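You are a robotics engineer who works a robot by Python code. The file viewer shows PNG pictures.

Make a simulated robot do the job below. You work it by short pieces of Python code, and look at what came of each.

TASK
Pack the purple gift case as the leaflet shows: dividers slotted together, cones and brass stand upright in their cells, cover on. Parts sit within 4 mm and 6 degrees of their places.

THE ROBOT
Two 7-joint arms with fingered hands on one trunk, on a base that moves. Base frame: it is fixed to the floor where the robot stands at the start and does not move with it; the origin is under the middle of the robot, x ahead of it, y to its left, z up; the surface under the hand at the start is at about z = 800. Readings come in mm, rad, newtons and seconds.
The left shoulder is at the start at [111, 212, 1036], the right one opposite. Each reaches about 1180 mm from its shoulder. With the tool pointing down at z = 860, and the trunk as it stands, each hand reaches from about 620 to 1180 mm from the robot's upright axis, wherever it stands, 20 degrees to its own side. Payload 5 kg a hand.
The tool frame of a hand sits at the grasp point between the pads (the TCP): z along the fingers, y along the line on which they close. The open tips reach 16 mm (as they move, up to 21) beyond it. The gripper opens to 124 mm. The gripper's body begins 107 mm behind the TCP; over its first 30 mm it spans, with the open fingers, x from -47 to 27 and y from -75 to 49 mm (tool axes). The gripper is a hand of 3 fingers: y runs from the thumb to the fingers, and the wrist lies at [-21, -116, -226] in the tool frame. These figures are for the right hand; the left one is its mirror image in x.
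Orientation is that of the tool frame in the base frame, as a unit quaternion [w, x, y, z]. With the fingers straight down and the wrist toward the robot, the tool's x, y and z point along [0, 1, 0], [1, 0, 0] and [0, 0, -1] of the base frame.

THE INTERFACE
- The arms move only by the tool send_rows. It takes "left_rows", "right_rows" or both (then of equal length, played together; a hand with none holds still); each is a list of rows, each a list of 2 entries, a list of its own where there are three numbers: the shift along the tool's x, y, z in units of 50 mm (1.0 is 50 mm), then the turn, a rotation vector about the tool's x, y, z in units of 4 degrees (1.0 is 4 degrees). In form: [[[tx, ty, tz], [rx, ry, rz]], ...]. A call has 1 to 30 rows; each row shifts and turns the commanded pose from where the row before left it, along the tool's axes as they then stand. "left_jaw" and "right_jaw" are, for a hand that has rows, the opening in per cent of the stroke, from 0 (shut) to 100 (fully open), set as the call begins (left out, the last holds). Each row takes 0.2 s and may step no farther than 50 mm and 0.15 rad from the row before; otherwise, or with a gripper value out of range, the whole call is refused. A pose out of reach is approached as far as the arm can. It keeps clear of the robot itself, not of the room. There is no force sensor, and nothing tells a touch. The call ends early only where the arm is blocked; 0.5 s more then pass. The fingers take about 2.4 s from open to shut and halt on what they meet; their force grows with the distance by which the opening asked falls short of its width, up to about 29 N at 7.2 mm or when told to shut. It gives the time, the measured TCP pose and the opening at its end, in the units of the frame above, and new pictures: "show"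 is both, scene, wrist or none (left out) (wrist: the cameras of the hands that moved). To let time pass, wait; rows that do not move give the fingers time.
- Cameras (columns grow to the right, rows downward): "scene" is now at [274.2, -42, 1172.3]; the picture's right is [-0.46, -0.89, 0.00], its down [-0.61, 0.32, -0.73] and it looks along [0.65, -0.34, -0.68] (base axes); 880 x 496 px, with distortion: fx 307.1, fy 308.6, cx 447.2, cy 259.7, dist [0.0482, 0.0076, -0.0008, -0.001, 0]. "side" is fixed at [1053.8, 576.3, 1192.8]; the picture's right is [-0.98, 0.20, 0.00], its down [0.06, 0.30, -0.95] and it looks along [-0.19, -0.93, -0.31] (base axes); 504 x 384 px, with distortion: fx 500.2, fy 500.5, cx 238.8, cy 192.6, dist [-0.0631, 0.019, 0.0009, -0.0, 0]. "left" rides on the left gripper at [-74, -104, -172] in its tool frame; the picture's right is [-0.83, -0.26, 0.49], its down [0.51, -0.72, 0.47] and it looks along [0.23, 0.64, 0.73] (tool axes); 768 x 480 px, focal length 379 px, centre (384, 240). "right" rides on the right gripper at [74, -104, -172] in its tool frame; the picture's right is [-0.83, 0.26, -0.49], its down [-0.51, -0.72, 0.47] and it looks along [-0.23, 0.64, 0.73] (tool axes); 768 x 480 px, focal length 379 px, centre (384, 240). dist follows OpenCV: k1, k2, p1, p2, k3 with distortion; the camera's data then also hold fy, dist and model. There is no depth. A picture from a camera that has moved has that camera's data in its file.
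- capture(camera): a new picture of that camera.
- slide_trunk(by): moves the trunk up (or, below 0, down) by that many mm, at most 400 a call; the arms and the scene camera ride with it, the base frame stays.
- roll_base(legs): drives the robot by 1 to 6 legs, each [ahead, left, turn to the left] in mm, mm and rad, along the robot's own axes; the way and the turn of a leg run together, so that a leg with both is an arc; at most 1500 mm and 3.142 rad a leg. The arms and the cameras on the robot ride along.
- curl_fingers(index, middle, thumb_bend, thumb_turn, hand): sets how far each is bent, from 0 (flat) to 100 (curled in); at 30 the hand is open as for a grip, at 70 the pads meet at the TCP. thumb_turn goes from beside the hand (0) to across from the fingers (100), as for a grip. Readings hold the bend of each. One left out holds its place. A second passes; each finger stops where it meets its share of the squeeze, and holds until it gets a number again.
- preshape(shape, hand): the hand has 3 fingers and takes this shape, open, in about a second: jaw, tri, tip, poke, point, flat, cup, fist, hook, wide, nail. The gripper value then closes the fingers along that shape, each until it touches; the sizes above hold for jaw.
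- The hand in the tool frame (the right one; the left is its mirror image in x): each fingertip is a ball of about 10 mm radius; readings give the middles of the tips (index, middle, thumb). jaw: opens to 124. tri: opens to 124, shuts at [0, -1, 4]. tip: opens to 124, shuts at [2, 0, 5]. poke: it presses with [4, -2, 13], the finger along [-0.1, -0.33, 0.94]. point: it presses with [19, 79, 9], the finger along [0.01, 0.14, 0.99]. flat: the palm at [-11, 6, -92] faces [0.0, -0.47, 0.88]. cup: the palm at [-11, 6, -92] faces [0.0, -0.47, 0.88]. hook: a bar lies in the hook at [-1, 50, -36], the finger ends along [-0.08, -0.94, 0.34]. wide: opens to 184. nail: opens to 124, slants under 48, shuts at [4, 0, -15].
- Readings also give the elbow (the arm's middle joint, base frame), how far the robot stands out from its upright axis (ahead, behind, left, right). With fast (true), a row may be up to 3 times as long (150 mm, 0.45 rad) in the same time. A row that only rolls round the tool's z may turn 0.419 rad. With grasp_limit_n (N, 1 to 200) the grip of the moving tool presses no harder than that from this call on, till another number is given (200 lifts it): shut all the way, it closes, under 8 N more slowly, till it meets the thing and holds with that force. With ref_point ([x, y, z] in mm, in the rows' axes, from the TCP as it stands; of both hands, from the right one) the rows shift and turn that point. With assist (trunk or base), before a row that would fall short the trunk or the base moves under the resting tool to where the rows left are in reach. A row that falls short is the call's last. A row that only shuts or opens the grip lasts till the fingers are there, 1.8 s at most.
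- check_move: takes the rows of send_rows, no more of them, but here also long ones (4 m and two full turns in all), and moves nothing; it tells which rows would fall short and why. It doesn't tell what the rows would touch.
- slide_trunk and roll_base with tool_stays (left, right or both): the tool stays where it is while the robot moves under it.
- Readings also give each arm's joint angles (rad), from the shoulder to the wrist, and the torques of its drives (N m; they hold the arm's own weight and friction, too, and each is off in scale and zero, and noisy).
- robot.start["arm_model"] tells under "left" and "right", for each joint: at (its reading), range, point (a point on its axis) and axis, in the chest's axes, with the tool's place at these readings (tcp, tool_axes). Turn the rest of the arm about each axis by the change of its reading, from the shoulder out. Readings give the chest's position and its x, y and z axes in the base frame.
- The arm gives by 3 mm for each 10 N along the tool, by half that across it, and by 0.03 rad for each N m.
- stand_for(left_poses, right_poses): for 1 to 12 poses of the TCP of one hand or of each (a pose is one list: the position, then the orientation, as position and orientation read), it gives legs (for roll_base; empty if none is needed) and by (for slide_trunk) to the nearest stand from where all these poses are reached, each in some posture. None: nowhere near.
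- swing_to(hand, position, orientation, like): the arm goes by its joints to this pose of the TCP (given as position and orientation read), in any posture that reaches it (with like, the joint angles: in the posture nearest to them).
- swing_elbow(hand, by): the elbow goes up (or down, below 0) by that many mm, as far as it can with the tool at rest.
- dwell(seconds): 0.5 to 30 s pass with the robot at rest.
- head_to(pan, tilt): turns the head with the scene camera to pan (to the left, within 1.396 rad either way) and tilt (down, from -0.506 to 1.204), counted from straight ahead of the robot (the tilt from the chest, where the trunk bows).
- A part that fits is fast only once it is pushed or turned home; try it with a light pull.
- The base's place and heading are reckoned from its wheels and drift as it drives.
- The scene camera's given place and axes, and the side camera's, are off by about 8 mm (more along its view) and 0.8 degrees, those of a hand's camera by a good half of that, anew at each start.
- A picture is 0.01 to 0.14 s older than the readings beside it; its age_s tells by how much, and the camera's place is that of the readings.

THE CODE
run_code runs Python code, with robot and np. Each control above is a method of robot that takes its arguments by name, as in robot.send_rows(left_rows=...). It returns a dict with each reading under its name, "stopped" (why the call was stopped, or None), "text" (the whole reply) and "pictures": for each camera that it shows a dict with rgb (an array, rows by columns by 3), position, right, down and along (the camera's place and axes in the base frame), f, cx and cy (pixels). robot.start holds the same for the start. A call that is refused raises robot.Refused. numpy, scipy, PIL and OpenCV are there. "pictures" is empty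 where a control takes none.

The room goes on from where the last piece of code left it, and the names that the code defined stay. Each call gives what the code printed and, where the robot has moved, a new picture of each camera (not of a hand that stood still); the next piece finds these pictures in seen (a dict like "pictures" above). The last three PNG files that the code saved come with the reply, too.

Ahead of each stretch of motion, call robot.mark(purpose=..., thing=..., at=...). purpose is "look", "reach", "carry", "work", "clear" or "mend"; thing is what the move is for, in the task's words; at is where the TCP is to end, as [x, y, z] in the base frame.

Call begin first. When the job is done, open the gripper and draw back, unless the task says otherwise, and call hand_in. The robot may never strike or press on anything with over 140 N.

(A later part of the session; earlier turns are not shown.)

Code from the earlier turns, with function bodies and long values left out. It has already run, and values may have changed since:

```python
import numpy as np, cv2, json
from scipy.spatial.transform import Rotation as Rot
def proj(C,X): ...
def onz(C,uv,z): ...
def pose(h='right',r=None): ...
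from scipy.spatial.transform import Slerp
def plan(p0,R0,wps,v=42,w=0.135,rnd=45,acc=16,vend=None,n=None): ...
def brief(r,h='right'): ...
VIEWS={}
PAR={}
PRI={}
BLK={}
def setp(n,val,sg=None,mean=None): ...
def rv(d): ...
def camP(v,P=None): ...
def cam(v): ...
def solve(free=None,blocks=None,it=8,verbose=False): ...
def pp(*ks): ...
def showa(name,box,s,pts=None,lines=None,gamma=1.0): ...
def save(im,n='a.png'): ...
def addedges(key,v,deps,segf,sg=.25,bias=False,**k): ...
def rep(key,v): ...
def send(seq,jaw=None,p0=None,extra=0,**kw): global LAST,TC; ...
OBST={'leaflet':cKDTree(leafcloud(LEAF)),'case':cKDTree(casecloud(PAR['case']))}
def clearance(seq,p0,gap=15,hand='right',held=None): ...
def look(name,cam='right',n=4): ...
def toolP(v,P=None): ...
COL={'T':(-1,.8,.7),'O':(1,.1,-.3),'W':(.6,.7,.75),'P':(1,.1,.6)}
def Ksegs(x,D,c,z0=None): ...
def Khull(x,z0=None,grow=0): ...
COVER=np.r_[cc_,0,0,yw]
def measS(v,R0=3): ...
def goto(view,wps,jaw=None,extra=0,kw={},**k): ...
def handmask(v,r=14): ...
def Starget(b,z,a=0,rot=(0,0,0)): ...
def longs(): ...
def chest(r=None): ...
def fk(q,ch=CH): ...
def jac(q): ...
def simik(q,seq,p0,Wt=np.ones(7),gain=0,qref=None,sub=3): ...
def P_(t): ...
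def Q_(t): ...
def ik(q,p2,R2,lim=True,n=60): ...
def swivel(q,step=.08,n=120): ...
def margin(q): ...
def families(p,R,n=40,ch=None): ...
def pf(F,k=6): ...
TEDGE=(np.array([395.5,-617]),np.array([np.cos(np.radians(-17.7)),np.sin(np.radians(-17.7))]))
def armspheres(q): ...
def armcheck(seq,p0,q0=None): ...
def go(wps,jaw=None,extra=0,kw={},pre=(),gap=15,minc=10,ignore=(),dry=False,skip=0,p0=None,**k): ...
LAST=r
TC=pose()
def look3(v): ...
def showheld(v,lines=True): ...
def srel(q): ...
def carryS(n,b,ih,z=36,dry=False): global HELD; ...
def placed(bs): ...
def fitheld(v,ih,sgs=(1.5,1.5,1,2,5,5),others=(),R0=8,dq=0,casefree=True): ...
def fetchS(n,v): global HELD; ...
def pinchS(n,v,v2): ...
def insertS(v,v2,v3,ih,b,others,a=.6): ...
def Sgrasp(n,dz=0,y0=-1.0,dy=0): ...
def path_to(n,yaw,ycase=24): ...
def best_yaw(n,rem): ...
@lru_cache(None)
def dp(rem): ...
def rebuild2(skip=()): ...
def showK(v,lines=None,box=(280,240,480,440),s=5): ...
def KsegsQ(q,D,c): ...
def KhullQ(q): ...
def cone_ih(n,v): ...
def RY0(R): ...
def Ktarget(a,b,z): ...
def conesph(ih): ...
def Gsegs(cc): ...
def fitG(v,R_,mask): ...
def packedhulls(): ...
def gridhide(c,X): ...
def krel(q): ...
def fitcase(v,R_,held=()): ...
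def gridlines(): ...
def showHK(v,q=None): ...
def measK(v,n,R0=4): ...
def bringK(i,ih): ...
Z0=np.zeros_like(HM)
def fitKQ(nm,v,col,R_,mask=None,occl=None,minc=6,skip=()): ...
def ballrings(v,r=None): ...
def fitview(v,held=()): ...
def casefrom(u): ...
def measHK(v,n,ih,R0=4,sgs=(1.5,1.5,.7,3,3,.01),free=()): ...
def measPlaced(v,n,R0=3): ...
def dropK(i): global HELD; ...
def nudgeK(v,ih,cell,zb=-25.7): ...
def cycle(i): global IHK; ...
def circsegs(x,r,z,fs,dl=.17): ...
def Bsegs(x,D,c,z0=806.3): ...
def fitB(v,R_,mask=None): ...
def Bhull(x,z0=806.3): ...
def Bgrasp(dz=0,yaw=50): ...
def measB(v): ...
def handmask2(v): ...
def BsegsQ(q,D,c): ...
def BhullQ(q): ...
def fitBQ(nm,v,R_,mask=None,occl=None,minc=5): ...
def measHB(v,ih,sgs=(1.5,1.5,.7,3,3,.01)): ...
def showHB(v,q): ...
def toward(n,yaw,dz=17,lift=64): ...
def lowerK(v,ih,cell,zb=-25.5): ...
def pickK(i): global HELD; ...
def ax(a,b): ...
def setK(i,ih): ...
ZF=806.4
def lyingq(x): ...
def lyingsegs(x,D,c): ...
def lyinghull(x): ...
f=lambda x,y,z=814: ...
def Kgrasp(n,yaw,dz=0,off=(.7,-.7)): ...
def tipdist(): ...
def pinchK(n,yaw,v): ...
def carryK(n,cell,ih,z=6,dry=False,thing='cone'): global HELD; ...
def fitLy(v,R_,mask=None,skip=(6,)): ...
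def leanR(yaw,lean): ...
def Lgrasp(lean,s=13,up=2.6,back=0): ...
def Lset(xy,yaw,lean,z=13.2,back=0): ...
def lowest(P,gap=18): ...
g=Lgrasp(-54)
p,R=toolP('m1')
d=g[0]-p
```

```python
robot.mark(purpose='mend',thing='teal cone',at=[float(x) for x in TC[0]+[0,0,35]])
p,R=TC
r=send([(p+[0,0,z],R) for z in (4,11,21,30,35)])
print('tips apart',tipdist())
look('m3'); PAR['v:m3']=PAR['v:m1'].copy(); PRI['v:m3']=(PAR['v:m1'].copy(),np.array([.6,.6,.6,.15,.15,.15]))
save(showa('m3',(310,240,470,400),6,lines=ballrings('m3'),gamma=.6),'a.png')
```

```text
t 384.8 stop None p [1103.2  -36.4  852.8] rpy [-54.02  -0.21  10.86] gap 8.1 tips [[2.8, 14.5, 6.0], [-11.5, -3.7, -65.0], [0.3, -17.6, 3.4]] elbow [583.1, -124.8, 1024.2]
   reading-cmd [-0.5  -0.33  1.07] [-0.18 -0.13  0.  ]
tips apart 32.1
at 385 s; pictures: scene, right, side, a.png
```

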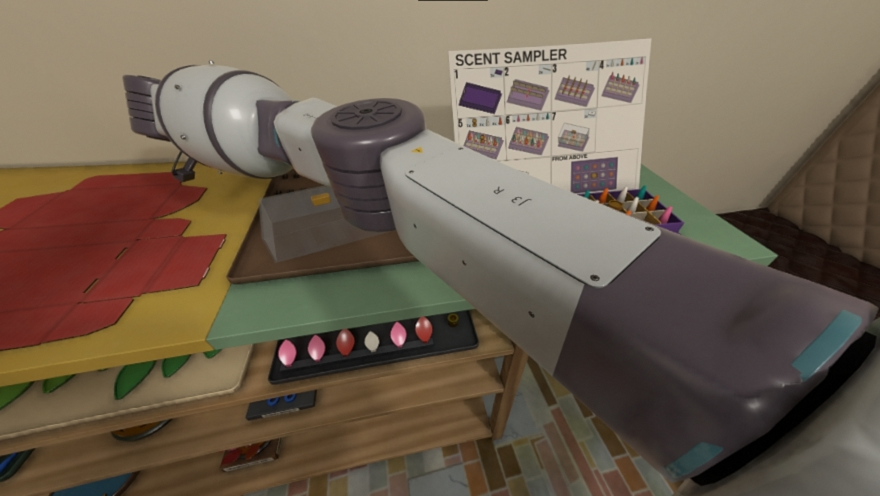

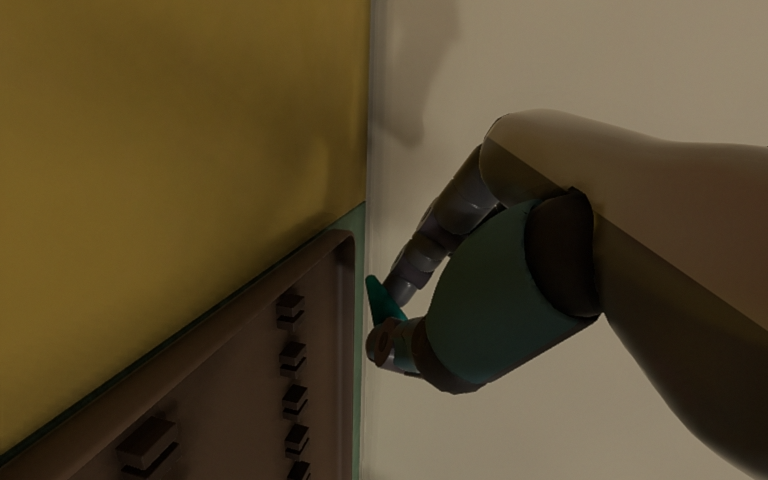

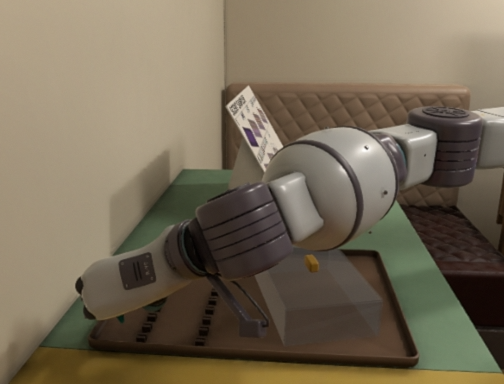

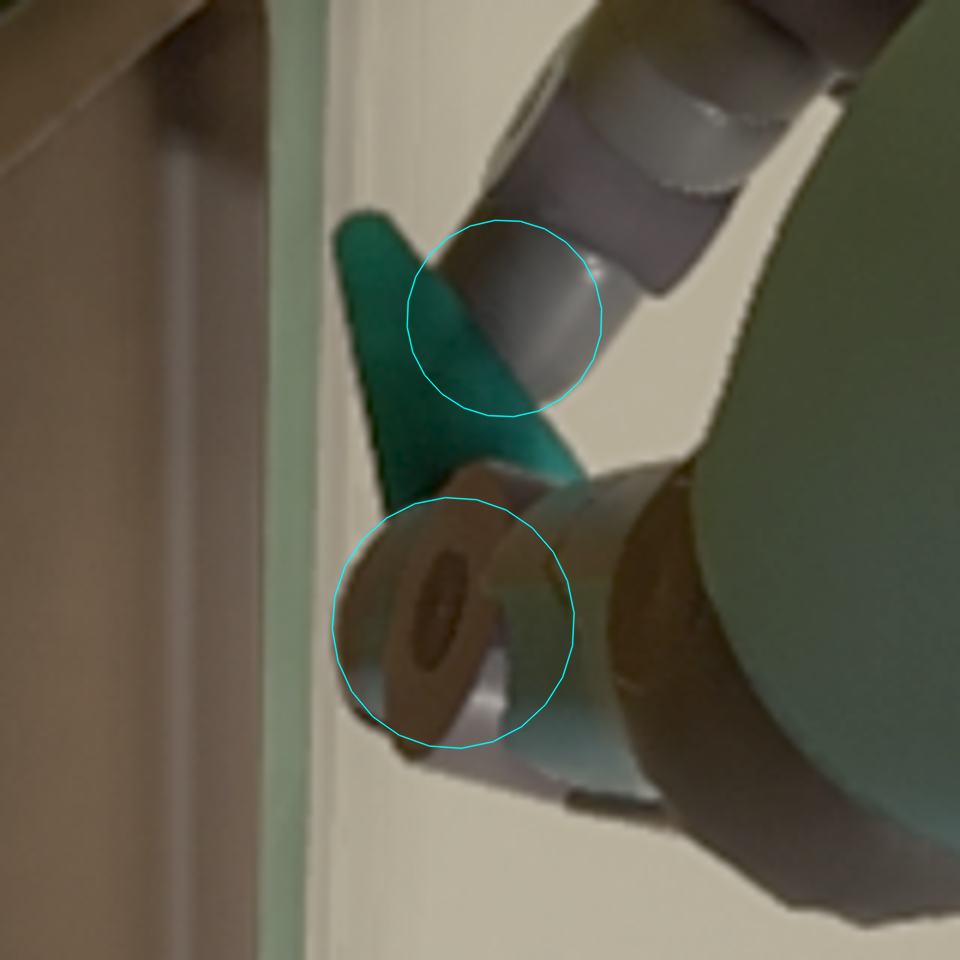

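```python
v='m3'; p,R=toolP(v); p2,R2=toolP('m2'); o,Ro=lyingq(PAR['ly'])
ihL=(R2.T@(o-p2),R2.T@Ro); print('at grasp',ihL[0],ihL[1][:,2])
def heldsegs(x,P,v):
    p,R=toolP(v,P); o=p+R@(ihL[0]+x[:3]); Rr=R@ihL[1]@rv([x[3],x[4],0]); c=camP(v,P)['c']; D=P['Kdim']
    cl=Rr.T@(c-o); S=list(Ksegs(np.zeros(2),D,cl,z0=0.0)[:2])
    # domed tip: sphere of 3.05 mm at 45 mm
    ct=np.array([0,0,45.0]); d=ct-cl; d/=np.linalg.norm(d); u=np.array([0,0,1.])-d*d[2]; u/=np.linalg.norm(u); t=np.cross(d,u)
    S.append((ct+3.05*u-1.0*t,ct+3.05*u+1.0*t,u))
    S=np.array(S,float); return np.stack([o+S[:,0]@Rr.T,o+S[:,1]@Rr.T,S[:,2]@Rr.T],1)
def fitheld(v,nm,R0=5,x0=None):
    setp(nm,np.zeros(5) if x0 is None else x0,(2,2,2,8,8))
    tips=np.array(VIEWS[v]['r']['right_fingertips'])[[0,2]]
    def ball(P):
        x=P[nm]; o=ihL[0]+x[:3]; u=(ihL[1]@rv([x[3],x[4],0]))[:,2]; out=[]
        for t in tips:
            s=(t-o)@u; out.append(np.linalg.norm(t-o-s*u)-(10.22-s*.158))
        return np.array([(out[0]-out[1]+0.6)/1.0])
    BLK[('ball',v)]=([nm],ball)
    for R_ in (R0,3,1.5):
        addedges('held',v,[nm],lambda P:heldsegs(P[nm],P,v),R_=R_,pol=[COL['T']]*3,mask=Z0,minc=6,step=1.0,bias=True)
        solve(free=[nm],blocks=lambda k:k[1]==v and k[0] in('held','ball'))
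    pp(nm); rep('held',v); x=PAR[nm]; ih=(ihL[0]+x[:3],ihL[1]@rv([x[3],x[4],0]))
    u=ih[1][:,2]; print('in hand',ih[0],u,[(round((t-ih[0])@u,1),np.round(t-ih[0]-((t-ih[0])@u)*u,1)) for t in tips]); return ih
def heldlines(v,ih):
    p,R=toolP(v); return [p+(ih[0]+l@ih[1].T)@R.T for l in Khull(np.zeros(2),z0=0.0)]
ihL3=fitheld('m3','hm3')
print('axis in world',R@ihL3[1][:,2])
save(showa('m3',(310,240,470,400),6,lines=ballrings('m3')+heldlines('m3',ihL3)+[s[:2] for s in heldsegs(PAR['hm3'],PAR,'m3')],gamma=.6),'a.png')
```

```text
at grasp [-4.19  0.01 16.53] [ 0.7  -0.   -0.71]
hm3 [-5.24 -2.18  0.54  3.26  2.1 ] ± [0.35 0.46 0.56 0.56 0.5 ]
held m3 0:0.01(28) 1:-0.04(24) 2:0.02(2)
in hand [-9.43 -2.17 17.07] [ 0.73  0.05 -0.68] [(np.float64(17.4), array([-0.4, 15.7,  0.8])), (np.float64(15.6), array([ -1.6, -16.3,  -3. ]))]
axis in world [-0.13  0.97 -0.19]
at 385 s; pictures: a.png
```

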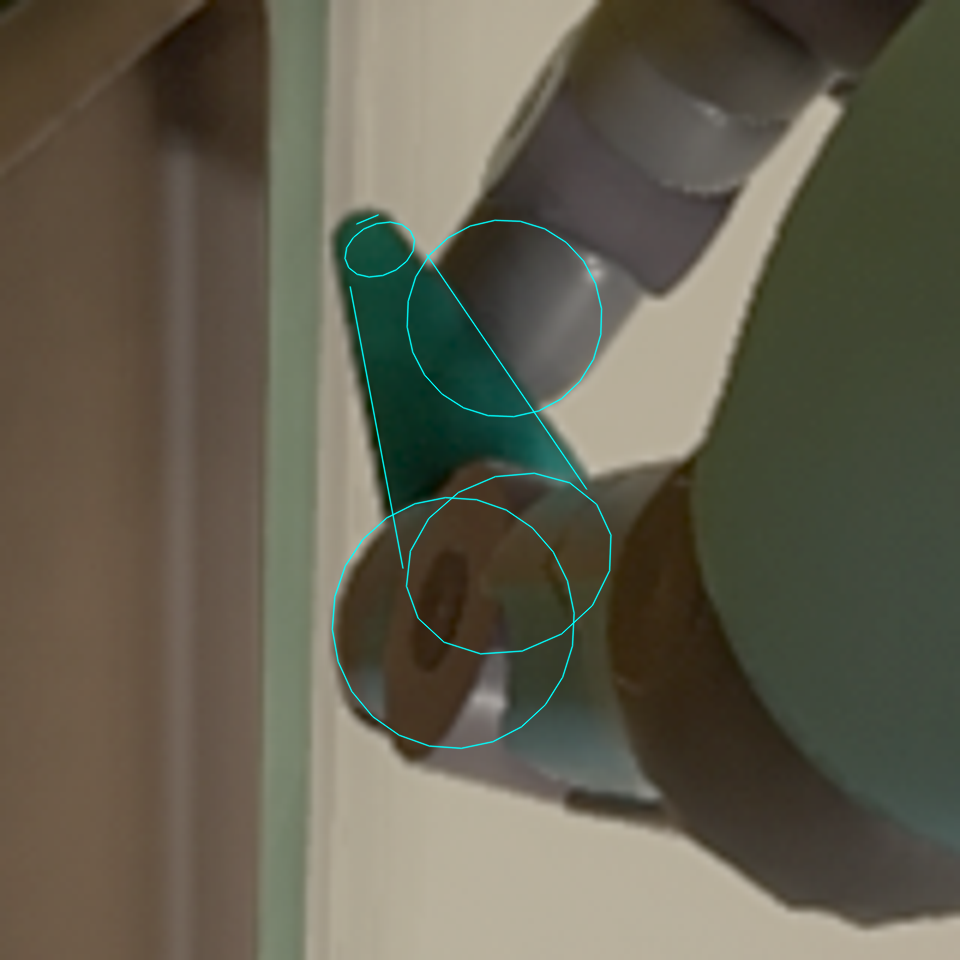

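```python
ihL=ihL3
def Lput(xy,yaw,lean,ih,up=0,tx=0):
    Rt=leanR(yaw,lean)@rv([tx,0,0]); u=Rt@ih[1][:,2]; tilt=np.arccos(u[2]); o=np.r_[xy,ZF+10.2*np.sin(tilt)+up]
    return (o-Rt@ih[0],Rt),np.degrees(tilt),u
HELD=conesph(ihL3)
import io,contextlib
for xy in [(1008,-70),(1008,-100),(1085,-100)]:
  for yaw in (-25,-35,-45,-55):
    for lean in (36,42):
        P,tl,u=Lput(xy,yaw,lean,ihL3,up=14)
        Rm=Slerp([0,1],Rot.from_matrix([TC[1],P[1]]))
        wps=[((TC[0]+P[0])/2+[0,0,35],Rm(.5).as_matrix()),(P[0]+[0,0,25],Rm(.97).as_matrix()),P,(P[0]-[0,0,14],P[1])]
        seq=plan(*TC,wps); a=armcheck(seq,TC); c=clearance(seq,TC,14,held=HELD)
        print(xy,yaw,lean,round(tl,1),u,{k:v for k,v in a.items()},'cover',c['cover'].min(),'leaf',c['leaflet'].min(),'low',round(lowest(seq[-1],14)),len(seq))
```

```text
(1008, -70) -25 36 11.2 [0.13 0.15 0.98] {'near': 'case', 'clear': -6, 'margin': 0.3, 'err': 0.0, 'dq': 0.09, 'elbow_z': 895, 'q': array([ 1.86,  0.55, -1.05,  1.46,  0.74, -1.09,  1.48])} cover 54 leaf 139 low 824 16
(1008, -70) -25 42 5.7 [0.08 0.05 1.  ] {'near': 'case', 'clear': -14, 'margin': 0.3, 'err': 0.0, 'dq': 0.09, 'elbow_z': 878, 'q': array([ 1.81,  0.58, -1.01,  1.49,  0.73, -1.  ,  1.52])} cover 45 leaf 119 low 823 17
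(1008, -70) -35 36 11.2 [0.15 0.12 0.98] {'near': 'case', 'clear': -3, 'margin': 0.3, 'err': 0.0, 'dq': 0.11, 'elbow_z': 896, 'q': array([ 1.87,  0.53, -1.08,  1.5 ,  0.6 , -1.21,  1.7 ])} cover 50 leaf 169 low 824 16
(1008, -70) -35 42 5.7 [0.09 0.04 1.  ] {'near': 'case', 'clear': -15, 'margin': 0.3, 'err': 0.0, 'dq': 0.11, 'elbow_z': 879, 'q': array([ 1.82,  0.56, -1.04,  1.54,  0.57, -1.12,  1.76])} cover 39 leaf 150 low 823 17
(1008, -70) -45 36 11.2 [0.17 0.09 0.98] {'near': 'case', 'clear': 3, 'margin': 0.3, 'err': 0.0, 'dq': 0.11, 'elbow_z': 898, 'q': array([ 1.89,  0.5 , -1.11,  1.51,  0.5 , -1.34,  1.89])} cover 48 leaf 200 low 824 17
(1008, -70) -45 42 5.7 [0.1  0.02 1.  ] {'near': 'case', 'clear': -12, 'margin': 0.3, 'err': 0.0, 'dq': 0.12, 'elbow_z': 881, 'q': array([ 1.84,  0.53, -1.08,  1.56,  0.45, -1.26,  1.96])} cover 35 leaf 184 low 823 17
(1008, -70) -55 36 11.2 [0.18 0.06 0.98] {'near': 'table', 'clear': 16, 'margin': 0.3, 'err': 0.0, 'dq': 0.12, 'elbow_z': 901, 'q': array([ 1.9 ,  0.45, -1.13,  1.5 ,  0.43, -1.48,  2.04])} cover 47 leaf 233 low 824 17
(1008, -70) -55 42 5.7 [0.1 0.  1. ] {'near': 'case', 'clear': -2, 'margin': 0.3, 'err': 0.0, 'dq': 0.12, 'elbow_z': 885, 'q': array([ 1.86,  0.48, -1.12,  1.55,  0.36, -1.42,  2.12])} cover 33 leaf 219 low 823 18
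(1008, -100) -25 36 11.2 [0.13 0.15 0.98] {'near': 'case', 'clear': -3, 'margin': 0.3, 'err': 0.0, 'dq': 0.1, 'elbow_z': 897, 'q': array([ 1.86,  0.6 , -1.04,  1.47,  0.77, -1.07,  1.45])} cover 55 leaf 109 low 824 16
(1008, -100) -25 42 5.7 [0.08 0.05 1.  ] {'near': 'case', 'clear': -10, 'margin': 0.3, 'err': 0.0, 'dq': 0.1, 'elbow_z': 881, 'q': array([ 1.81,  0.62, -1.  ,  1.49,  0.77, -0.98,  1.49])} cover 46 leaf 89 low 823 17
(1008, -100) -35 36 11.2 [0.15 0.12 0.98] {'near': 'case', 'clear': -4, 'margin': 0.3, 'err': 0.0, 'dq': 0.11, 'elbow_z': 898, 'q': array([ 1.87,  0.58, -1.07,  1.51,  0.63, -1.19,  1.68])} cover 51 leaf 139 low 824 16
(1008, -100) -35 42 5.7 [0.09 0.04 1.  ] {'near': 'case', 'clear': -11, 'margin': 0.3, 'err': 0.0, 'dq': 0.11, 'elbow_z': 881, 'q': array([ 1.81,  0.61, -1.03,  1.55,  0.6 , -1.1 ,  1.74])} cover 39 leaf 121 low 823 17
(1008, -100) -45 36 11.2 [0.17 0.09 0.98] {'near': 'case', 'clear': -2, 'margin': 0.3, 'err': 0.0, 'dq': 0.11, 'elbow_z': 899, 'q': array([ 1.88,  0.55, -1.1 ,  1.52,  0.52, -1.32,  1.87])} cover 49 leaf 171 low 824 17
(1008, -100) -45 42 5.7 [0.1  0.02 1.  ] {'near': 'case', 'clear': -13, 'margin': 0.3, 'err': 0.0, 'dq': 0.12, 'elbow_z': 883, 'q': array([ 1.83,  0.58, -1.07,  1.57,  0.47, -1.24,  1.94])} cover 36 leaf 155 low 823 17
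(1008, -100) -55 36 11.2 [0.18 0.06 0.98] {'near': 'case', 'clear': 5, 'margin': 0.3, 'err': 0.0, 'dq': 0.12, 'elbow_z': 902, 'q': array([ 1.9 ,  0.5 , -1.12,  1.51,  0.44, -1.46,  2.03])} cover 48 leaf 203 low 824 17
(1008, -100) -55 42 5.7 [0.1 0.  1. ] {'near': 'case', 'clear': -10, 'margin': 0.3, 'err': 0.0, 'dq': 0.12, 'elbow_z': 885, 'q': array([ 1.85,  0.53, -1.1 ,  1.57,  0.38, -1.39,  2.1 ])} cover 34 leaf 190 low 823 18
(1085, -100) -25 36 11.2 [0.13 0.15 0.98] {'near': 'leaflet', 'clear': 17, 'margin': 0.3, 'err': 0.0, 'dq': 0.08, 'elbow_z': 916, 'q': array([ 1.93,  0.47, -1.04,  1.16,  0.83, -0.98,  1.29])} cover 82 leaf 125 low 824 16
(1085, -100) -25 42 5.7 [0.08 0.05 1.  ] {'near': 'case', 'clear': 3, 'margin': 0.3, 'err': 0.0, 'dq': 0.07, 'elbow_z': 898, 'q': array([ 1.88,  0.49, -1.01,  1.2 ,  0.84, -0.89,  1.33])} cover 66 leaf 106 low 823 17
(1085, -100) -35 36 11.2 [0.15 0.12 0.98] {'near': 'case', 'clear': 26, 'margin': 0.3, 'err': 0.0, 'dq': 0.1, 'elbow_z': 917, 'q': array([ 1.94,  0.46, -1.08,  1.22,  0.67, -1.07,  1.55])} cover 78 leaf 150 low 824 16
(1085, -100) -35 42 5.7 [0.09 0.04 1.  ] {'near': 'case', 'clear': 5, 'margin': 0.3, 'err': 0.0, 'dq': 0.1, 'elbow_z': 899, 'q': array([ 1.89,  0.49, -1.05,  1.26,  0.65, -0.99,  1.61])} cover 59 leaf 131 low 823 17
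(1085, -100) -45 36 11.2 [0.17 0.09 0.98] {'near': 'table', 'clear': 35, 'margin': 0.3, 'err': 0.0, 'dq': 0.11, 'elbow_z': 920, 'q': array([ 1.95,  0.43, -1.12,  1.24,  0.55, -1.19,  1.77])} cover 77 leaf 179 low 824 17
(1085, -100) -45 42 5.7 [0.1  0.02 1.  ] {'near': 'case', 'clear': 12, 'margin': 0.3, 'err': 0.0, 'dq': 0.12, 'elbow_z': 902, 'q': array([ 1.9 ,  0.47, -1.09,  1.29,  0.5 , -1.11,  1.84])} cover 58 leaf 162 low 823 17
(1085, -100) -55 36 11.2 [0.18 0.06 0.98] {'near': 'cover', 'clear': 34, 'margin': 0.3, 'err': 0.0, 'dq': 0.12, 'elbow_z': 925, 'q': array([ 1.97,  0.39, -1.15,  1.23,  0.47, -1.31,  1.95])} cover 77 leaf 211 low 824 17
(1085, -100) -55 42 5.7 [0.1 0.  1. ] {'near': 'cover', 'clear': 19, 'margin': 0.3, 'err': 0.0, 'dq': 0.12, 'elbow_z': 906, 'q': array([ 1.92,  0.43, -1.13,  1.29,  0.4 , -1.25,  2.03])} cover 58 leaf 196 low 823 18
at 385 s; pictures: none, as the robot has not moved
```

```python
def selfmotion(q0,steps=40,ds=.05):
    p0,R0=fk(q0)[:2]; out=[np.array(q0,float)]
    for sg in (1,-1):
        q=np.array(q0,float); prev=None; L=[]
        for _ in range(steps):
            p,R,J,pt=jac(q); J=J*np.r_[1,1,1,300,300,300][:,None]; n=np.linalg.svd(J)[2][-1]
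            if prev is None: n=n*sg*np.sign(n[2])
            elif n@prev<0: n=-n
            prev=n; q=q+ds*n
            for it in range(3):
                p,R,J,pt=jac(q); e=np.r_[p0-p,300*Rot.from_matrix(R0@R.T).as_rotvec()]; J=J*np.r_[1,1,1,300,300,300][:,None]; q=q+np.linalg.pinv(J)@e
            if margin(q)<.05: break
            L.append(q.copy())
        out=out+L if sg==1 else L[::-1]+out
    return out
def armclear(q):
    S=armspheres(q); out={k:(T.query(S[:,:3])[0]-S[:,3]).min() for k,T in OBST.items()}
    d=np.clip(-(S[:,:2]-TEDGE[0])@TEDGE[1],0,None); out['table']=(np.hypot(d,np.clip(S[:,2]-803,0,None))-S[:,3]).min()
    k=min(out,key=out.get); return k,int(out[k])
print('now')
for q in selfmotion(LAST['right_joint angles'])[::6]: print(q,fk(q)[3][3],armclear(q),round(margin(q),2))
for xy,yaw,lean in [((1008,-70),-45,36),((1085,-100),-50,36),((1085,-100),-50,30)]:
    P,tl,u=Lput(xy,yaw,lean,ihL3); seq=plan(*TC,[P]); q=simik(LAST['right_joint angles'],seq,TC)[-1]; print(xy,yaw,lean,tl)
    for q in selfmotion(q)[::6]: print('  ',q,fk(q)[3][3],armclear(q),round(margin(q),2))
```

```text
now
[ 2.42 -0.22 -2.51  0.54  1.38 -1.08  0.47] [ 571.31  -88.86 1089.6 ] ('cover', 89) 0.06
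[ 2.38 -0.17 -2.3   0.54  1.18 -1.14  0.46] [ 576.03 -102.74 1077.4 ] ('cover', 85) 0.23
[ 2.34 -0.14 -2.1   0.54  0.97 -1.19  0.42] [ 579.59 -113.92 1062.18] ('cover', 80) 0.26
[ 2.29 -0.12 -1.89  0.54  0.78 -1.24  0.38] [ 581.78 -121.75 1044.71] ('cover', 74) 0.28
[ 2.23 -0.11 -1.68  0.54  0.58 -1.27  0.33] [ 582.5  -125.82 1025.88] ('cover', 67) 0.3
[ 2.17 -0.11 -1.47  0.54  0.38 -1.3   0.28] [ 581.69 -125.92 1006.61] ('cover', 59) 0.3
[ 2.12 -0.12 -1.26  0.54  0.18 -1.32  0.21] [ 579.4  -122.05  987.86] ('cover', 52) 0.28
[ 2.07 -0.14 -1.05  0.54 -0.02 -1.32  0.15] [ 575.73 -114.39  970.52] ('cover', 46) 0.26
[ 2.02 -0.17 -0.85  0.54 -0.21 -1.32  0.09] [ 570.87 -103.29  955.46] ('cover', 39) 0.23
[ 1.98 -0.21 -0.64  0.54 -0.41 -1.3   0.03] [565.05 -89.3  943.43] ('cover', 34) 0.19
[ 1.95 -0.26 -0.43  0.54 -0.61 -1.27 -0.03] [558.56 -73.13 935.04] ('cover', 30) 0.14
(1008, -70) -45 36 11.18512605347838
   [ 2.74  0.31 -2.47  1.51  1.05 -0.7   2.61] [ 530.39 -336.97 1232.21] ('cover', 61) 0.09
   [ 2.64  0.41 -2.28  1.51  0.98 -0.83  2.5 ] [ 534.52 -377.49 1188.24] ('cover', 61) 0.28
   [ 2.52  0.48 -2.08  1.51  0.91 -0.94  2.39] [ 536.62 -407.06 1139.33] ('cover', 61) 0.44
   [ 2.39  0.53 -1.87  1.51  0.83 -1.05  2.29] [ 536.85 -425.91 1088.04] ('cover', 61) 0.58
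   [ 2.25  0.56 -1.66  1.51  0.75 -1.14  2.18] [ 535.43 -434.75 1035.95] ('cover', 61) 0.72
   [ 2.11  0.56 -1.45  1.51  0.66 -1.22  2.08] [ 532.48 -434.14  983.87] ('cover', 61) 0.78
   [ 1.97  0.53 -1.24  1.51  0.57 -1.3   1.97] [ 528.05 -424.14  932.39] ('packed', 23) 0.71
   [ 1.85  0.48 -1.04  1.51  0.46 -1.36  1.85] [ 522.12 -404.38  882.39] ('case', -2) 0.64
   [ 1.73  0.4  -0.84  1.51  0.35 -1.42  1.72] [ 514.73 -374.47  835.48] ('table', -49) 0.59
   [ 1.63  0.3  -0.66  1.51  0.23 -1.46  1.58] [ 506.01 -334.48  794.02] ('table', -82) 0.55
   [ 1.56  0.19 -0.48  1.51  0.09 -1.48  1.43] [ 496.26 -285.4   760.75] ('table', -77) 0.52
   [ 1.5   0.06 -0.31  1.51 -0.04 -1.49  1.28] [ 485.95 -229.17  738.17] ('table', -62) 0.46
   [ 1.47 -0.08 -0.15  1.51 -0.18 -1.47  1.13] [ 475.61 -168.48  728.15] ('table', -48) 0.32
   [ 1.46 -0.22  0.01  1.51 -0.32 -1.43  0.97] [ 465.8  -106.51  731.64] ('table', -46) 0.18
(1085, -100) -50 36 11.18512605347838
   [ 2.67  0.23 -2.51  1.23  1.25 -0.65  2.45] [ 551.75 -301.39 1202.49] ('cover', 76) 0.05
   [ 2.58  0.32 -2.31  1.23  1.13 -0.77  2.37] [ 554.7  -338.01 1167.01] ('cover', 76) 0.26
   [ 2.48  0.39 -2.1   1.23  1.02 -0.88  2.29] [ 556.21 -365.48 1125.98] ('cover', 76) 0.46
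   [ 2.37  0.44 -1.89  1.23  0.91 -0.98  2.21] [ 556.33 -383.46 1081.7 ] ('cover', 76) 0.6
   [ 2.25  0.46 -1.67  1.23  0.8  -1.07  2.11] [ 555.19 -392.16 1035.92] ('cover', 74) 0.71
   [ 2.13  0.46 -1.45  1.23  0.69 -1.15  2.02] [ 552.87 -391.84  989.85] ('cover', 59) 0.84
   [ 2.01  0.43 -1.24  1.23  0.57 -1.22  1.92] [ 549.43 -382.57  944.55] ('cover', 43) 0.79
   [ 1.9   0.39 -1.03  1.23  0.44 -1.28  1.8 ] [ 544.94 -364.26  901.23] ('table', 16) 0.73
   [ 1.81  0.32 -0.83  1.23  0.31 -1.32  1.69] [ 539.45 -336.94  861.53] ('table', -23) 0.68
   [ 1.72  0.23 -0.63  1.23  0.17 -1.35  1.56] [ 533.15 -301.03  827.5 ] ('table', -57) 0.63
   [ 1.66  0.13 -0.44  1.23  0.02 -1.37  1.43] [ 526.28 -257.7   801.35] ('table', -82) 0.53
   [ 1.62  0.01 -0.25  1.23 -0.12 -1.36  1.29] [ 519.19 -208.86  785.03] ('table', -75) 0.41
   [ 1.6  -0.11 -0.07  1.23 -0.27 -1.33  1.16] [ 512.27 -157.06  779.87] ('table', -53) 0.29
   [ 1.61 -0.23  0.12  1.23 -0.42 -1.29  1.03] [ 505.92 -105.26  786.38] ('table', -46) 0.17
(1085, -100) -50 30 17.027728018372272
   [ 2.65  0.2  -2.49  1.16  1.41 -0.72  2.23] [ 555.88 -287.04 1198.54] ('cover', 94) 0.07
   [ 2.58  0.28 -2.29  1.16  1.27 -0.84  2.19] [ 559.71 -320.49 1165.64] ('cover', 94) 0.27
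   [ 2.48  0.35 -2.08  1.16  1.13 -0.95  2.14] [ 562.24 -345.95 1127.13] ('cover', 94) 0.48
   [ 2.38  0.39 -1.87  1.16  1.   -1.05  2.07] [ 563.43 -362.68 1085.2 ] ('cover', 94) 0.59
   [ 2.26  0.41 -1.66  1.16  0.87 -1.14  1.99] [ 563.31 -370.6  1041.6 ] ('cover', 84) 0.7
   [ 2.15  0.41 -1.44  1.16  0.74 -1.22  1.91] [ 561.94 -369.83  997.69] ('cover', 69) 0.78
   [ 2.04  0.39 -1.23  1.16  0.6  -1.29  1.82] [ 559.37 -360.45  954.65] ('cover', 54) 0.71
   [ 1.94  0.34 -1.02  1.16  0.46 -1.35  1.71] [ 555.64 -342.5   913.82] ('table', 28) 0.66
   [ 1.85  0.27 -0.82  1.16  0.31 -1.4   1.6 ] [ 550.82 -316.18  876.81] ('table', -8) 0.61
   [ 1.77  0.19 -0.62  1.16  0.16 -1.42  1.49] [ 545.06 -282.1   845.47] ('table', -39) 0.58
   [ 1.71  0.09 -0.43  1.16 -0.   -1.43  1.36] [ 538.58 -241.44  821.68] ('table', -63) 0.49
   [ 1.67 -0.01 -0.25  1.16 -0.16 -1.42  1.24] [ 531.67 -195.98  807.06] ('table', -77) 0.39
   [ 1.66 -0.13 -0.06  1.16 -0.32 -1.39  1.11] [ 524.7  -147.99  802.74] ('table', -62) 0.27
   [ 1.66 -0.25  0.13  1.16 -0.48 -1.34  1.  ] [ 518.05 -100.11  809.11] ('table', -41) 0.16
at 385 s; pictures: none, as the robot has not moved
```

```python
C=cam('u0d')
for uv in [(165,290),(159,297),(156,306),(152,316),(146,327),(140,338),(215,292),(211,300),(209,309),(207,319),(203,330),(199,341)]:
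    print(uv,onz(C,uv,ZF+6))
print(COVER)
for xy,yaw,lean in [((1008,-70),-45,38),((1008,-70),-30,38),((1008,-70),-15,38)]:
    P,tl,u=Lput(xy,yaw,lean,ihL3,up=14)
    Rm=Slerp([0,1],Rot.from_matrix([TC[1],P[1]]))
    for f in (.5,.6,.7):
        M=(TC[0]+(P[0]-TC[0])*f+[0,0,40],Rm(f).as_matrix())
        seq=plan(*TC,[M]); a=armcheck(seq,TC); print(yaw,f,a)
    for q in selfmotion(a['q'])[::8]:
        if q[2]>-1.3: continue
        s2=plan(*M,[(P[0]+[0,0,20],P[1]),(P[0]-[0,0,14],P[1])]); b=armcheck(s2,M,q); print('    ',q[2].round(2),fk(q)[3][3][2].round(),b)
```

```text
(165, 290) [1032.21 -136.07  812.4 ]
(159, 297) [1042.7  -115.58  812.4 ]
(156, 306) [1048.51  -89.36  812.4 ]
(152, 316) [1055.49  -62.35  812.4 ]
(146, 327) [1064.79  -35.17  812.4 ]
(140, 338) [1073.44   -9.92  812.4 ]
(215, 292) [ 955.89 -113.6   812.4 ]
(211, 300) [965.73 -90.3  812.4 ]
(209, 309) [972.53 -64.94 812.4 ]
(207, 319) [979.28 -38.56 812.4 ]
(203, 330) [988.59 -12.06 812.4 ]
(199, 341) [997.24  12.57 812.4 ]
[816.92 -65.89 860.11   0.     0.    -2.8 ]
-45 0.5 {'near': 'cover', 'clear': 68, 'margin': 0.3, 'err': 0.0, 'dq': 0.1, 'elbow_z': 1020, 'q': array([ 2.19,  0.25, -1.36,  1.09,  0.61, -1.45,  1.08])}
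-45 0.6 {'near': 'cover', 'clear': 68, 'margin': 0.3, 'err': 0.0, 'dq': 0.11, 'elbow_z': 1004, 'q': array([ 2.16,  0.31, -1.3 ,  1.19,  0.61, -1.45,  1.24])}
-45 0.7 {'near': 'cover', 'clear': 68, 'margin': 0.3, 'err': 0.0, 'dq': 0.11, 'elbow_z': 985, 'q': array([ 2.11,  0.37, -1.24,  1.28,  0.6 , -1.44,  1.4 ])}
     -2.49 1257.0 {'near': 'cover', 'clear': 56, 'margin': 0.07, 'err': 0.0, 'dq': 0.18, 'elbow_z': 1228, 'q': array([ 2.74,  0.33, -2.47,  1.53,  0.98, -0.7 ,  2.67])}
     -2.23 1209.0 {'near': 'cover', 'clear': 56, 'margin': 0.3, 'err': 0.0, 'dq': 0.16, 'elbow_z': 1161, 'q': array([ 2.58,  0.46, -2.18,  1.53,  0.9 , -0.87,  2.49])}
     -1.96 1151.0 {'near': 'cover', 'clear': 56, 'margin': 0.44, 'err': 0.0, 'dq': 0.14, 'elbow_z': 1089, 'q': array([ 2.4 ,  0.54, -1.89,  1.53,  0.8 , -1.02,  2.34])}
     -1.69 1088.0 {'near': 'cover', 'clear': 56, 'margin': 0.6, 'err': 0.0, 'dq': 0.13, 'elbow_z': 1015, 'q': array([ 2.2 ,  0.57, -1.59,  1.53,  0.69, -1.14,  2.18])}
     -1.41 1025.0 {'near': 'packed', 'clear': 25, 'margin': 0.63, 'err': 0.0, 'dq': 0.12, 'elbow_z': 939, 'q': array([ 1.99,  0.55, -1.29,  1.53,  0.57, -1.26,  2.02])}
-30 0.5 {'near': 'cover', 'clear': 68, 'margin': 0.3, 'err': 0.0, 'dq': 0.09, 'elbow_z': 1019, 'q': array([ 2.19,  0.27, -1.33,  1.09,  0.69, -1.38,  0.93])}
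-30 0.6 {'near': 'cover', 'clear': 68, 'margin': 0.3, 'err': 0.0, 'dq': 0.09, 'elbow_z': 1003, 'q': array([ 2.15,  0.34, -1.27,  1.18,  0.71, -1.36,  1.06])}
-30 0.7 {'near': 'cover', 'clear': 68, 'margin': 0.3, 'err': 0.0, 'dq': 0.09, 'elbow_z': 983, 'q': array([ 2.1 ,  0.4 , -1.21,  1.27,  0.72, -1.33,  1.19])}
     -2.5 1258.0 {'near': 'cover', 'clear': 69, 'margin': 0.04, 'err': 0.0, 'dq': 0.21, 'elbow_z': 1214, 'q': array([ 2.71,  0.41, -2.45,  1.5 ,  0.97, -0.46,  2.42])}
     -2.25 1211.0 {'near': 'cover', 'clear': 69, 'margin': 0.29, 'err': 0.0, 'dq': 0.15, 'elbow_z': 1153, 'q': array([ 2.57,  0.53, -2.18,  1.5 ,  0.96, -0.62,  2.21])}
     -1.98 1154.0 {'near': 'cover', 'clear': 69, 'margin': 0.43, 'err': 0.0, 'dq': 0.13, 'elbow_z': 1085, 'q': array([ 2.39,  0.6 , -1.89,  1.5 ,  0.91, -0.76,  2.04])}
     -1.7 1093.0 {'near': 'leaflet', 'clear': 66, 'margin': 0.59, 'err': 0.0, 'dq': 0.11, 'elbow_z': 1016, 'q': array([ 2.2 ,  0.63, -1.59,  1.5 ,  0.83, -0.9 ,  1.89])}
     -1.41 1030.0 {'near': 'packed', 'clear': 23, 'margin': 0.75, 'err': 0.0, 'dq': 0.1, 'elbow_z': 944, 'q': array([ 2.  ,  0.61, -1.28,  1.5 ,  0.74, -1.03,  1.74])}
-15 0.5 {'near': 'cover', 'clear': 68, 'margin': 0.3, 'err': 0.0, 'dq': 0.09, 'elbow_z': 1020, 'q': array([ 2.19,  0.28, -1.3 ,  1.06,  0.78, -1.32,  0.77])}
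-15 0.6 {'near': 'cover', 'clear': 68, 'margin': 0.3, 'err': 0.0, 'dq': 0.1, 'elbow_z': 1003, 'q': array([ 2.15,  0.35, -1.23,  1.14,  0.82, -1.29,  0.86])}
-15 0.7 {'near': 'cover', 'clear': 68, 'margin': 0.3, 'err': 0.0, 'dq': 0.09, 'elbow_z': 983, 'q': array([ 2.1 ,  0.41, -1.17,  1.22,  0.86, -1.24,  0.95])}
     -2.5 1250.0 {'near': 'cover', 'clear': 71, 'margin': 0.0, 'err': 0.0, 'dq': 0.21, 'elbow_z': 1218, 'q': array([ 2.73,  0.39, -2.55,  1.41,  1.37, -0.15,  1.88])}
     -2.25 1207.0 {'near': 'leaflet', 'clear': 64, 'margin': 0.29, 'err': 0.0, 'dq': 0.11, 'elbow_z': 1154, 'q': array([ 2.58,  0.54, -2.23,  1.41,  1.32, -0.36,  1.7 ])}
     -1.98 1154.0 {'near': 'leaflet', 'clear': 48, 'margin': 0.43, 'err': 0.0, 'dq': 0.09, 'elbow_z': 1085, 'q': array([ 2.39,  0.62, -1.91,  1.41,  1.23, -0.54,  1.57])}
     -1.7 1095.0 {'near': 'leaflet', 'clear': 36, 'margin': 0.58, 'err': 0.0, 'dq': 0.07, 'elbow_z': 1017, 'q': array([ 2.2 ,  0.65, -1.6 ,  1.41,  1.13, -0.7 ,  1.46])}
     -1.42 1035.0 {'near': 'packed', 'clear': 27, 'margin': 0.74, 'err': 0.0, 'dq': 0.07, 'elbow_z': 949, 'q': array([ 2.01,  0.63, -1.28,  1.41,  1.02, -0.85,  1.34])}
at 385 s; pictures: none, as the robot has not moved
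```

```python
XY=(1012,-70); YW=-38; LN=39
P,tl,u=Lput(XY,YW,LN,ihL3,up=14); print(P[0],tl,u)
Rm=Slerp([0,1],Rot.from_matrix([TC[1],P[1]]))
M=(TC[0]+(P[0]-TC[0])*.7+[0,0,40],Rm(.6).as_matrix())
robot.mark(purpose='mend',thing='teal cone',at=[float(x) for x in P[0]-[0,0,14]])
r=go([M],gap=14,w=.11); print('tips apart',tipdist())
```

```text
[1011.61  -74.02  841.08] 8.346368038919834 [0.13 0.07 0.99]
rows 13 {'leaflet': 272, 'case': 512, 'cover': 94, 'packed': 524, 'wall': 64} 
 arm {'near': 'cover', 'clear': 68, 'margin': 0.3, 'err': 0.0, 'dq': 0.08, 'elbow_z': 999, 'q': array([ 2.14,  0.35, -1.28,  1.23,  0.65, -1.41,  1.17])}
t 387.7 stop None p [1039.   -61.1  883.2] rpy [  2.24 -10.32 -19.09] gap 8.1 tips [[2.8, 14.5, 6.0], [-11.5, -3.7, -65.0], [0.9, -18.6, 4.2]] elbow [570.9, -343.9, 1003.1]
   reading-cmd [-0.23  1.54 -1.08] [-0.07 -0.12  0.  ]
   q [2.155, 0.349, -1.299, 1.23, 0.661, -1.403, 1.183]
tips apart 33.1
at 388 s; pictures: scene, right, side
```

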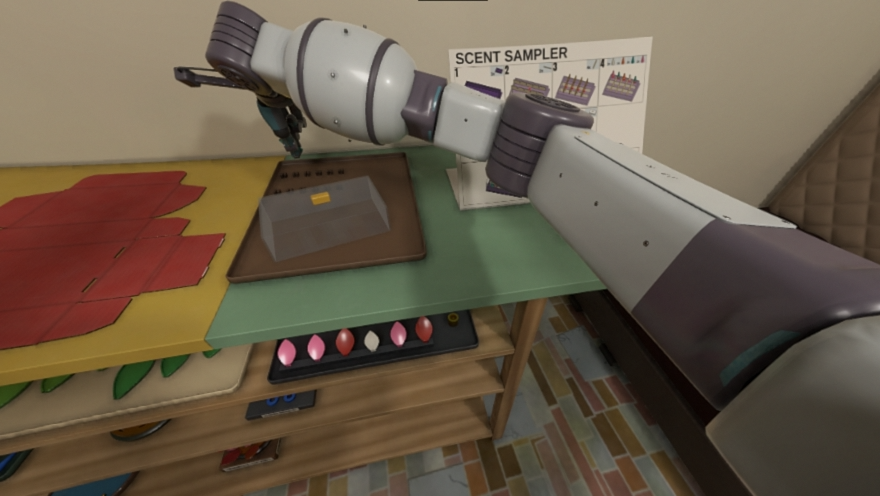

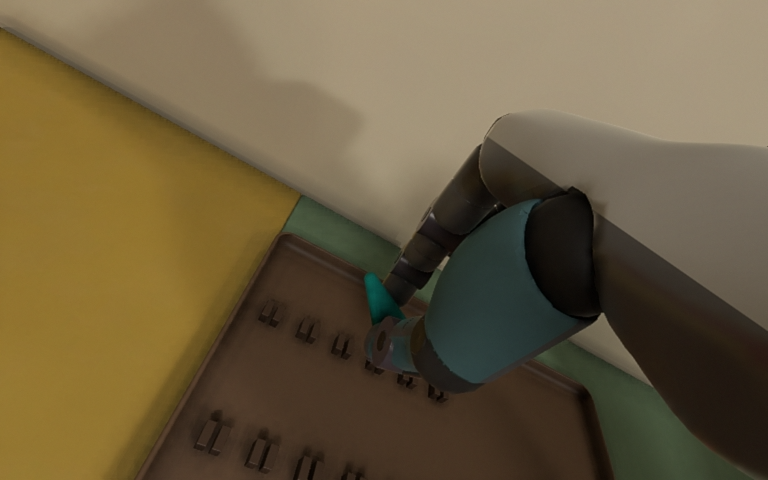

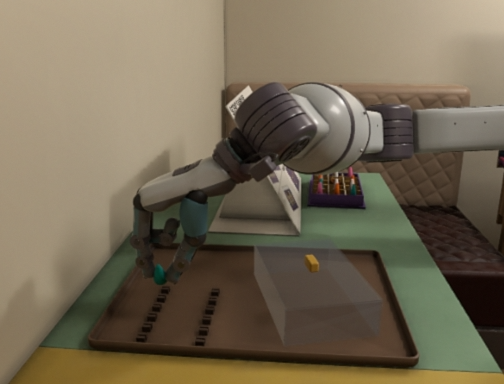

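```python
r=robot.swing_elbow(hand='right',by=110); LAST=r; brief(r); print(r['right_joint angles'],r['stopped'], pose()[0]-TC[0])
seq,q=go([(P[0]+[0,0,16],Slerp([0,1],Rot.from_matrix([TC[1],P[1]]))(.92).as_matrix()),P],gap=14,w=.11,dry=True)
```

```text
t 389.2 stop None p [1039.2  -62.8  882.7] rpy [  2.05 -10.19 -19.07] gap 8.1 tips [[2.8, 14.5, 6.0], [-11.5, -3.7, -65.0], [0.0, -17.9, 3.5]] elbow [565.2, -348.7, 1115.6]
[2.442, 0.354, -1.806, 1.229, 0.998, -1.189, 1.386] None [-0.03 -0.16 -1.58]
rows 10 {'leaflet': 171, 'case': 383, 'cover': 56, 'packed': 396, 'wall': 107} 
 arm {'near': 'cover', 'clear': 73, 'margin': 0.53, 'err': 0.0, 'dq': 0.1, 'elbow_z': 1038, 'q': array([ 2.26,  0.6 , -1.66,  1.52,  0.78, -0.99,  2.1 ])}
at 389 s; pictures: scene, side
```

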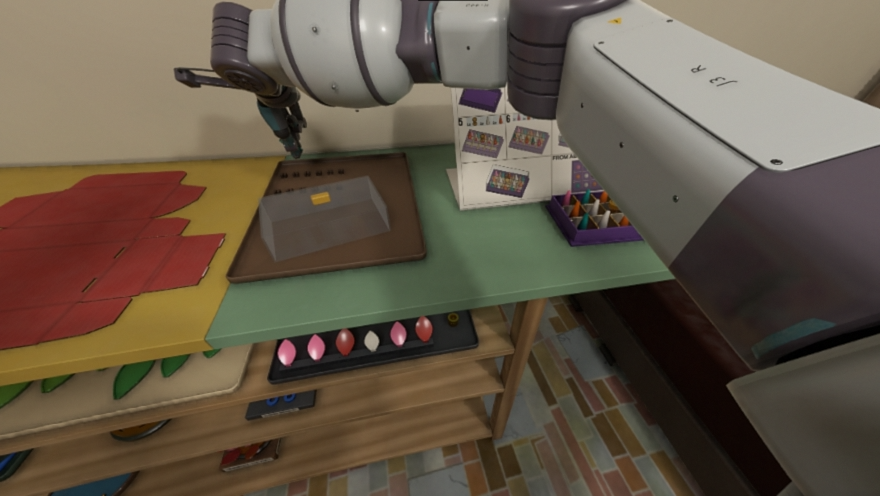

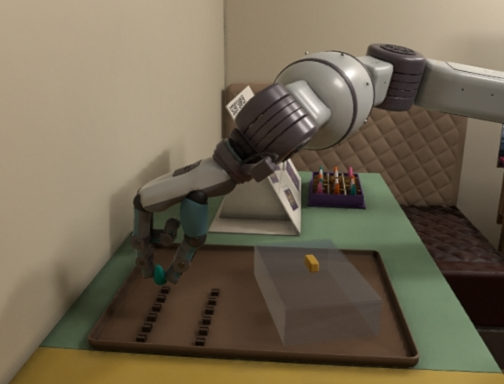

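```python
P,tl,u=Lput(XY,YW,LN,ihL3,up=10)
r=go([(P[0]+[0,0,18],Slerp([0,1],Rot.from_matrix([TC[1],P[1]]))(.92).as_matrix()),P],gap=14,w=.11); print('tips apart',tipdist())
look3('m4')
ihL=ihL3; ih4=fitheld('m4','hm4')
p,R=toolP('m4'); print('base',p+R@ih4[0],'axis',R@ih4[1][:,2])
c=proj(cam('m4d'),p); 
a=showa('m4',(310,240,470,400),5,lines=ballrings('m4')+heldlines('m4',ih4),gamma=.6)
b=showa('m4d',(int(c[0])-40,int(c[1])-45,int(c[0])+40,int(c[1])+35),10,lines=ballrings('m4d')+heldlines('m4',ih4),gamma=.6)
save(np.hstack([a,b]),'a.png')
```

```text
rows 10 {'leaflet': 171, 'case': 382, 'cover': 54, 'packed': 395, 'wall': 107} 
 arm {'near': 'cover', 'clear': 69, 'margin': 0.53, 'err': 0.0, 'dq': 0.1, 'elbow_z': 1036, 'q': array([ 2.25,  0.6 , -1.66,  1.52,  0.77, -0.99,  2.1 ])}
t 391.6 stop None p [1011.4  -73.3  838.4] rpy [ 39.32   0.06 -37.94] gap 8.1 tips [[2.8, 14.5, 6.0], [-11.5, -3.7, -65.0], [0.0, -17.9, 3.5]] elbow [528.1, -453.4, 1031.7]
   reading-cmd [-0.21  0.72  1.32] [ 0.28 -0.15  0.06]
   q [2.255, 0.606, -1.656, 1.52, 0.771, -0.988, 2.101]
tips apart 32.4
hm4 [ 4.04  0.73 -2.69 -2.92 -1.24] ± [0.29 0.47 0.6  0.46 0.35]
held m4 0:0.10(36) 1:0.06(41) 2:0.01(4)
in hand [-5.39 -1.44 14.38] [ 0.71  0.   -0.7 ] [(np.float64(11.8), array([-0.2, 15.9, -0.1])), (np.float64(11.4), array([ -2.8, -16.5,  -2.9]))]
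base [1011.96  -67.92  823.09] axis [0.07 0.08 0.99]
at 392 s; pictures: scene, right, side, a.png
```

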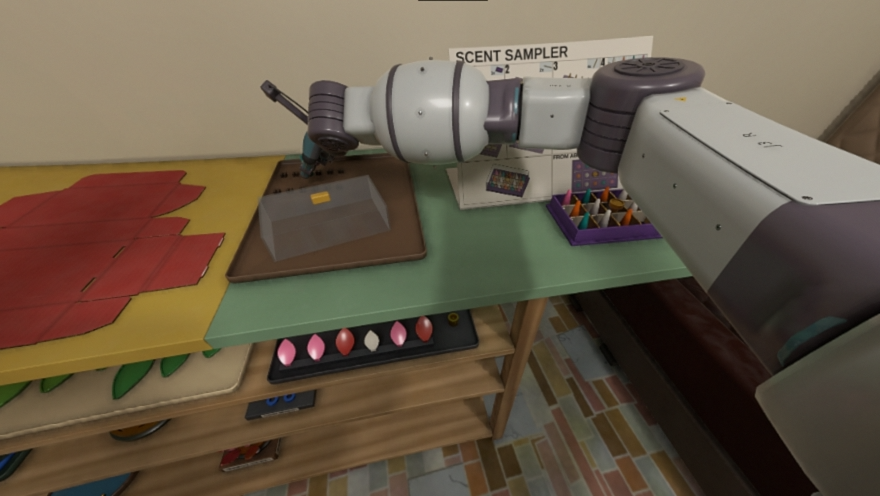

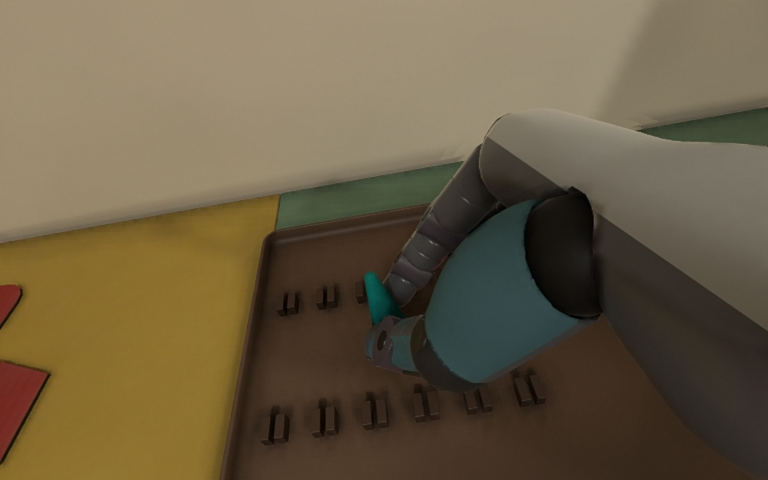

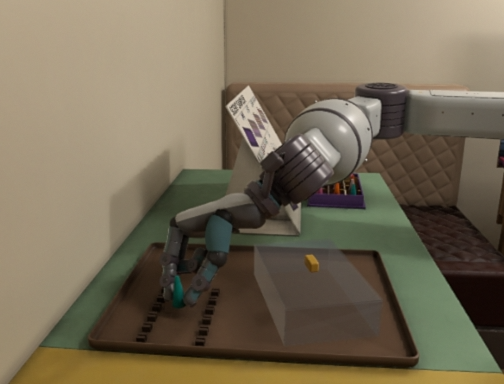

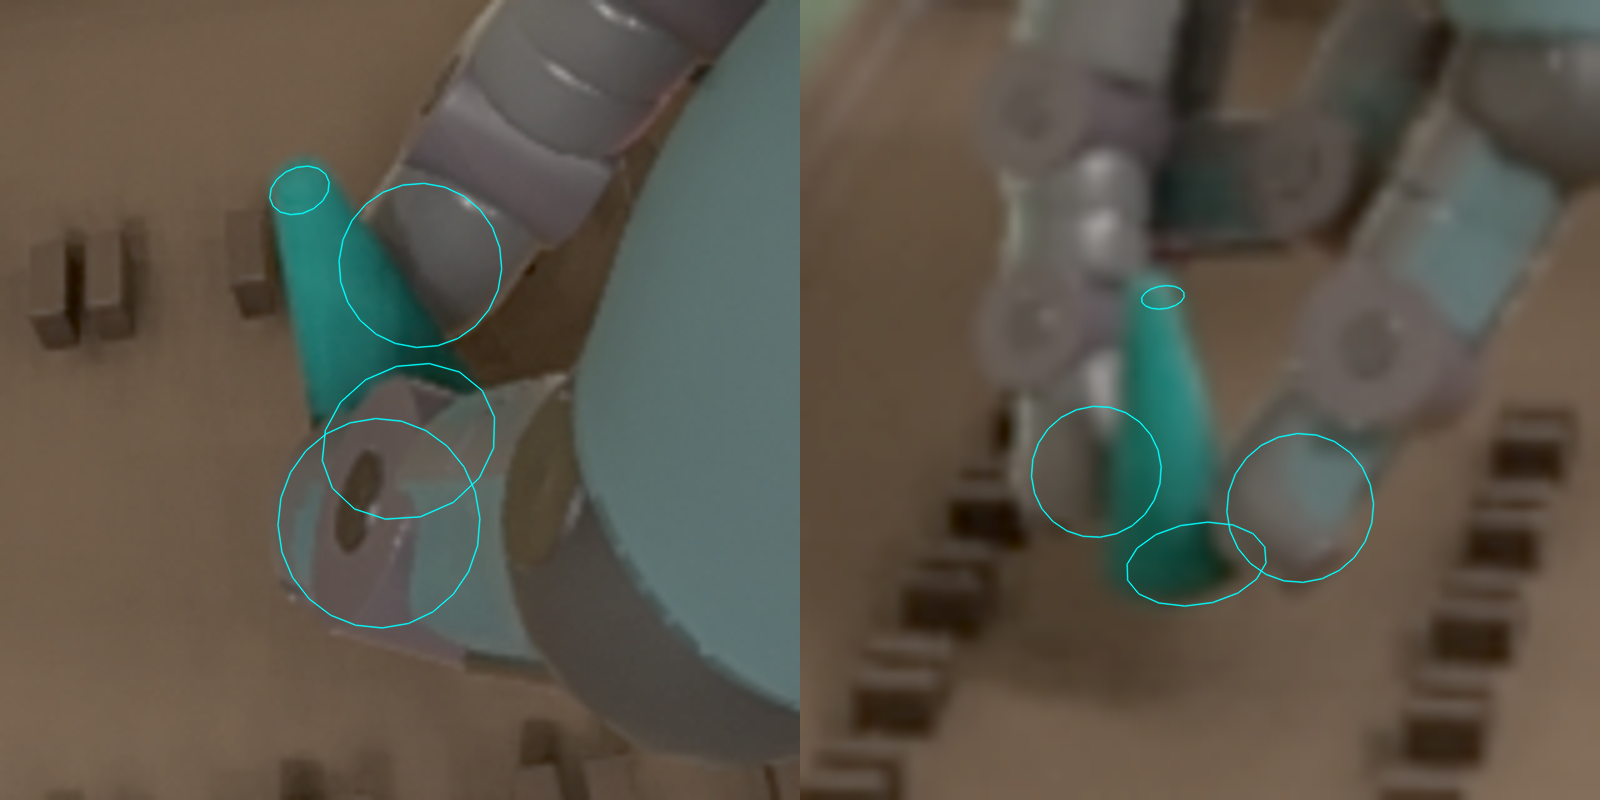

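```python
p,R=toolP('m4'); d=np.array([0,0,-15.8])
r=send([(p+d*f,R) for f in (.3,.65,.9,1)],p0=(p,R)); print('tips apart',tipdist())
look3('m5'); ih5=fitheld('m5','hm5',x0=PAR['hm4'])
p,R=toolP('m5'); print('base',p+R@ih5[0],'axis',R@ih5[1][:,2],'balls',[p+R@np.array(t) for t in LAST['right_fingertips']])
c=proj(cam('m5d'),p); 
a=showa('m5',(310,240,470,400),5,lines=ballrings('m5')+heldlines('m5',ih5),gamma=.6)
b=showa('m5d',(int(c[0])-40,int(c[1])-45,int(c[0])+40,int(c[1])+35),10,gamma=.6)
save(np.hstack([a,b]),'a.png')
```

```text
t 392.8 stop None p [1010.9  -76.   823.3] rpy [ 39.27  -0.04 -37.97] gap 8.1 tips [[2.8, 14.5, 6.0], [-11.5, -3.7, -65.0], [0.0, -17.9, 3.5]] elbow [523.5, -454.5, 1033.2]
   reading-cmd [-0.7  -1.91  2.02] [ 0.19 -0.2   0.03]
tips apart 32.4
hm5 [ 4.25  0.52 -2.94 -2.6  -1.45] ± [0.3  0.46 0.59 0.5  0.35]
held m5 0:-0.01(31) 1:-0.01(41) 2:0.04(4)
in hand [-5.18 -1.65 14.13] [ 0.71  0.01 -0.7 ] [(np.float64(11.5), array([-0.2, 16. , -0. ])), (np.float64(11.0), array([ -2.6, -16.3,  -2.9]))]
base [1012.59  -70.85  808.98] axis [0.07 0.08 0.99] balls [array([1025.97,  -79.94,  820.34]), array([ 977.2 , -112.99,  866.23]), array([998.08, -63.02, 820.48])]
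at 393 s; pictures: scene, right, side, a.png
```

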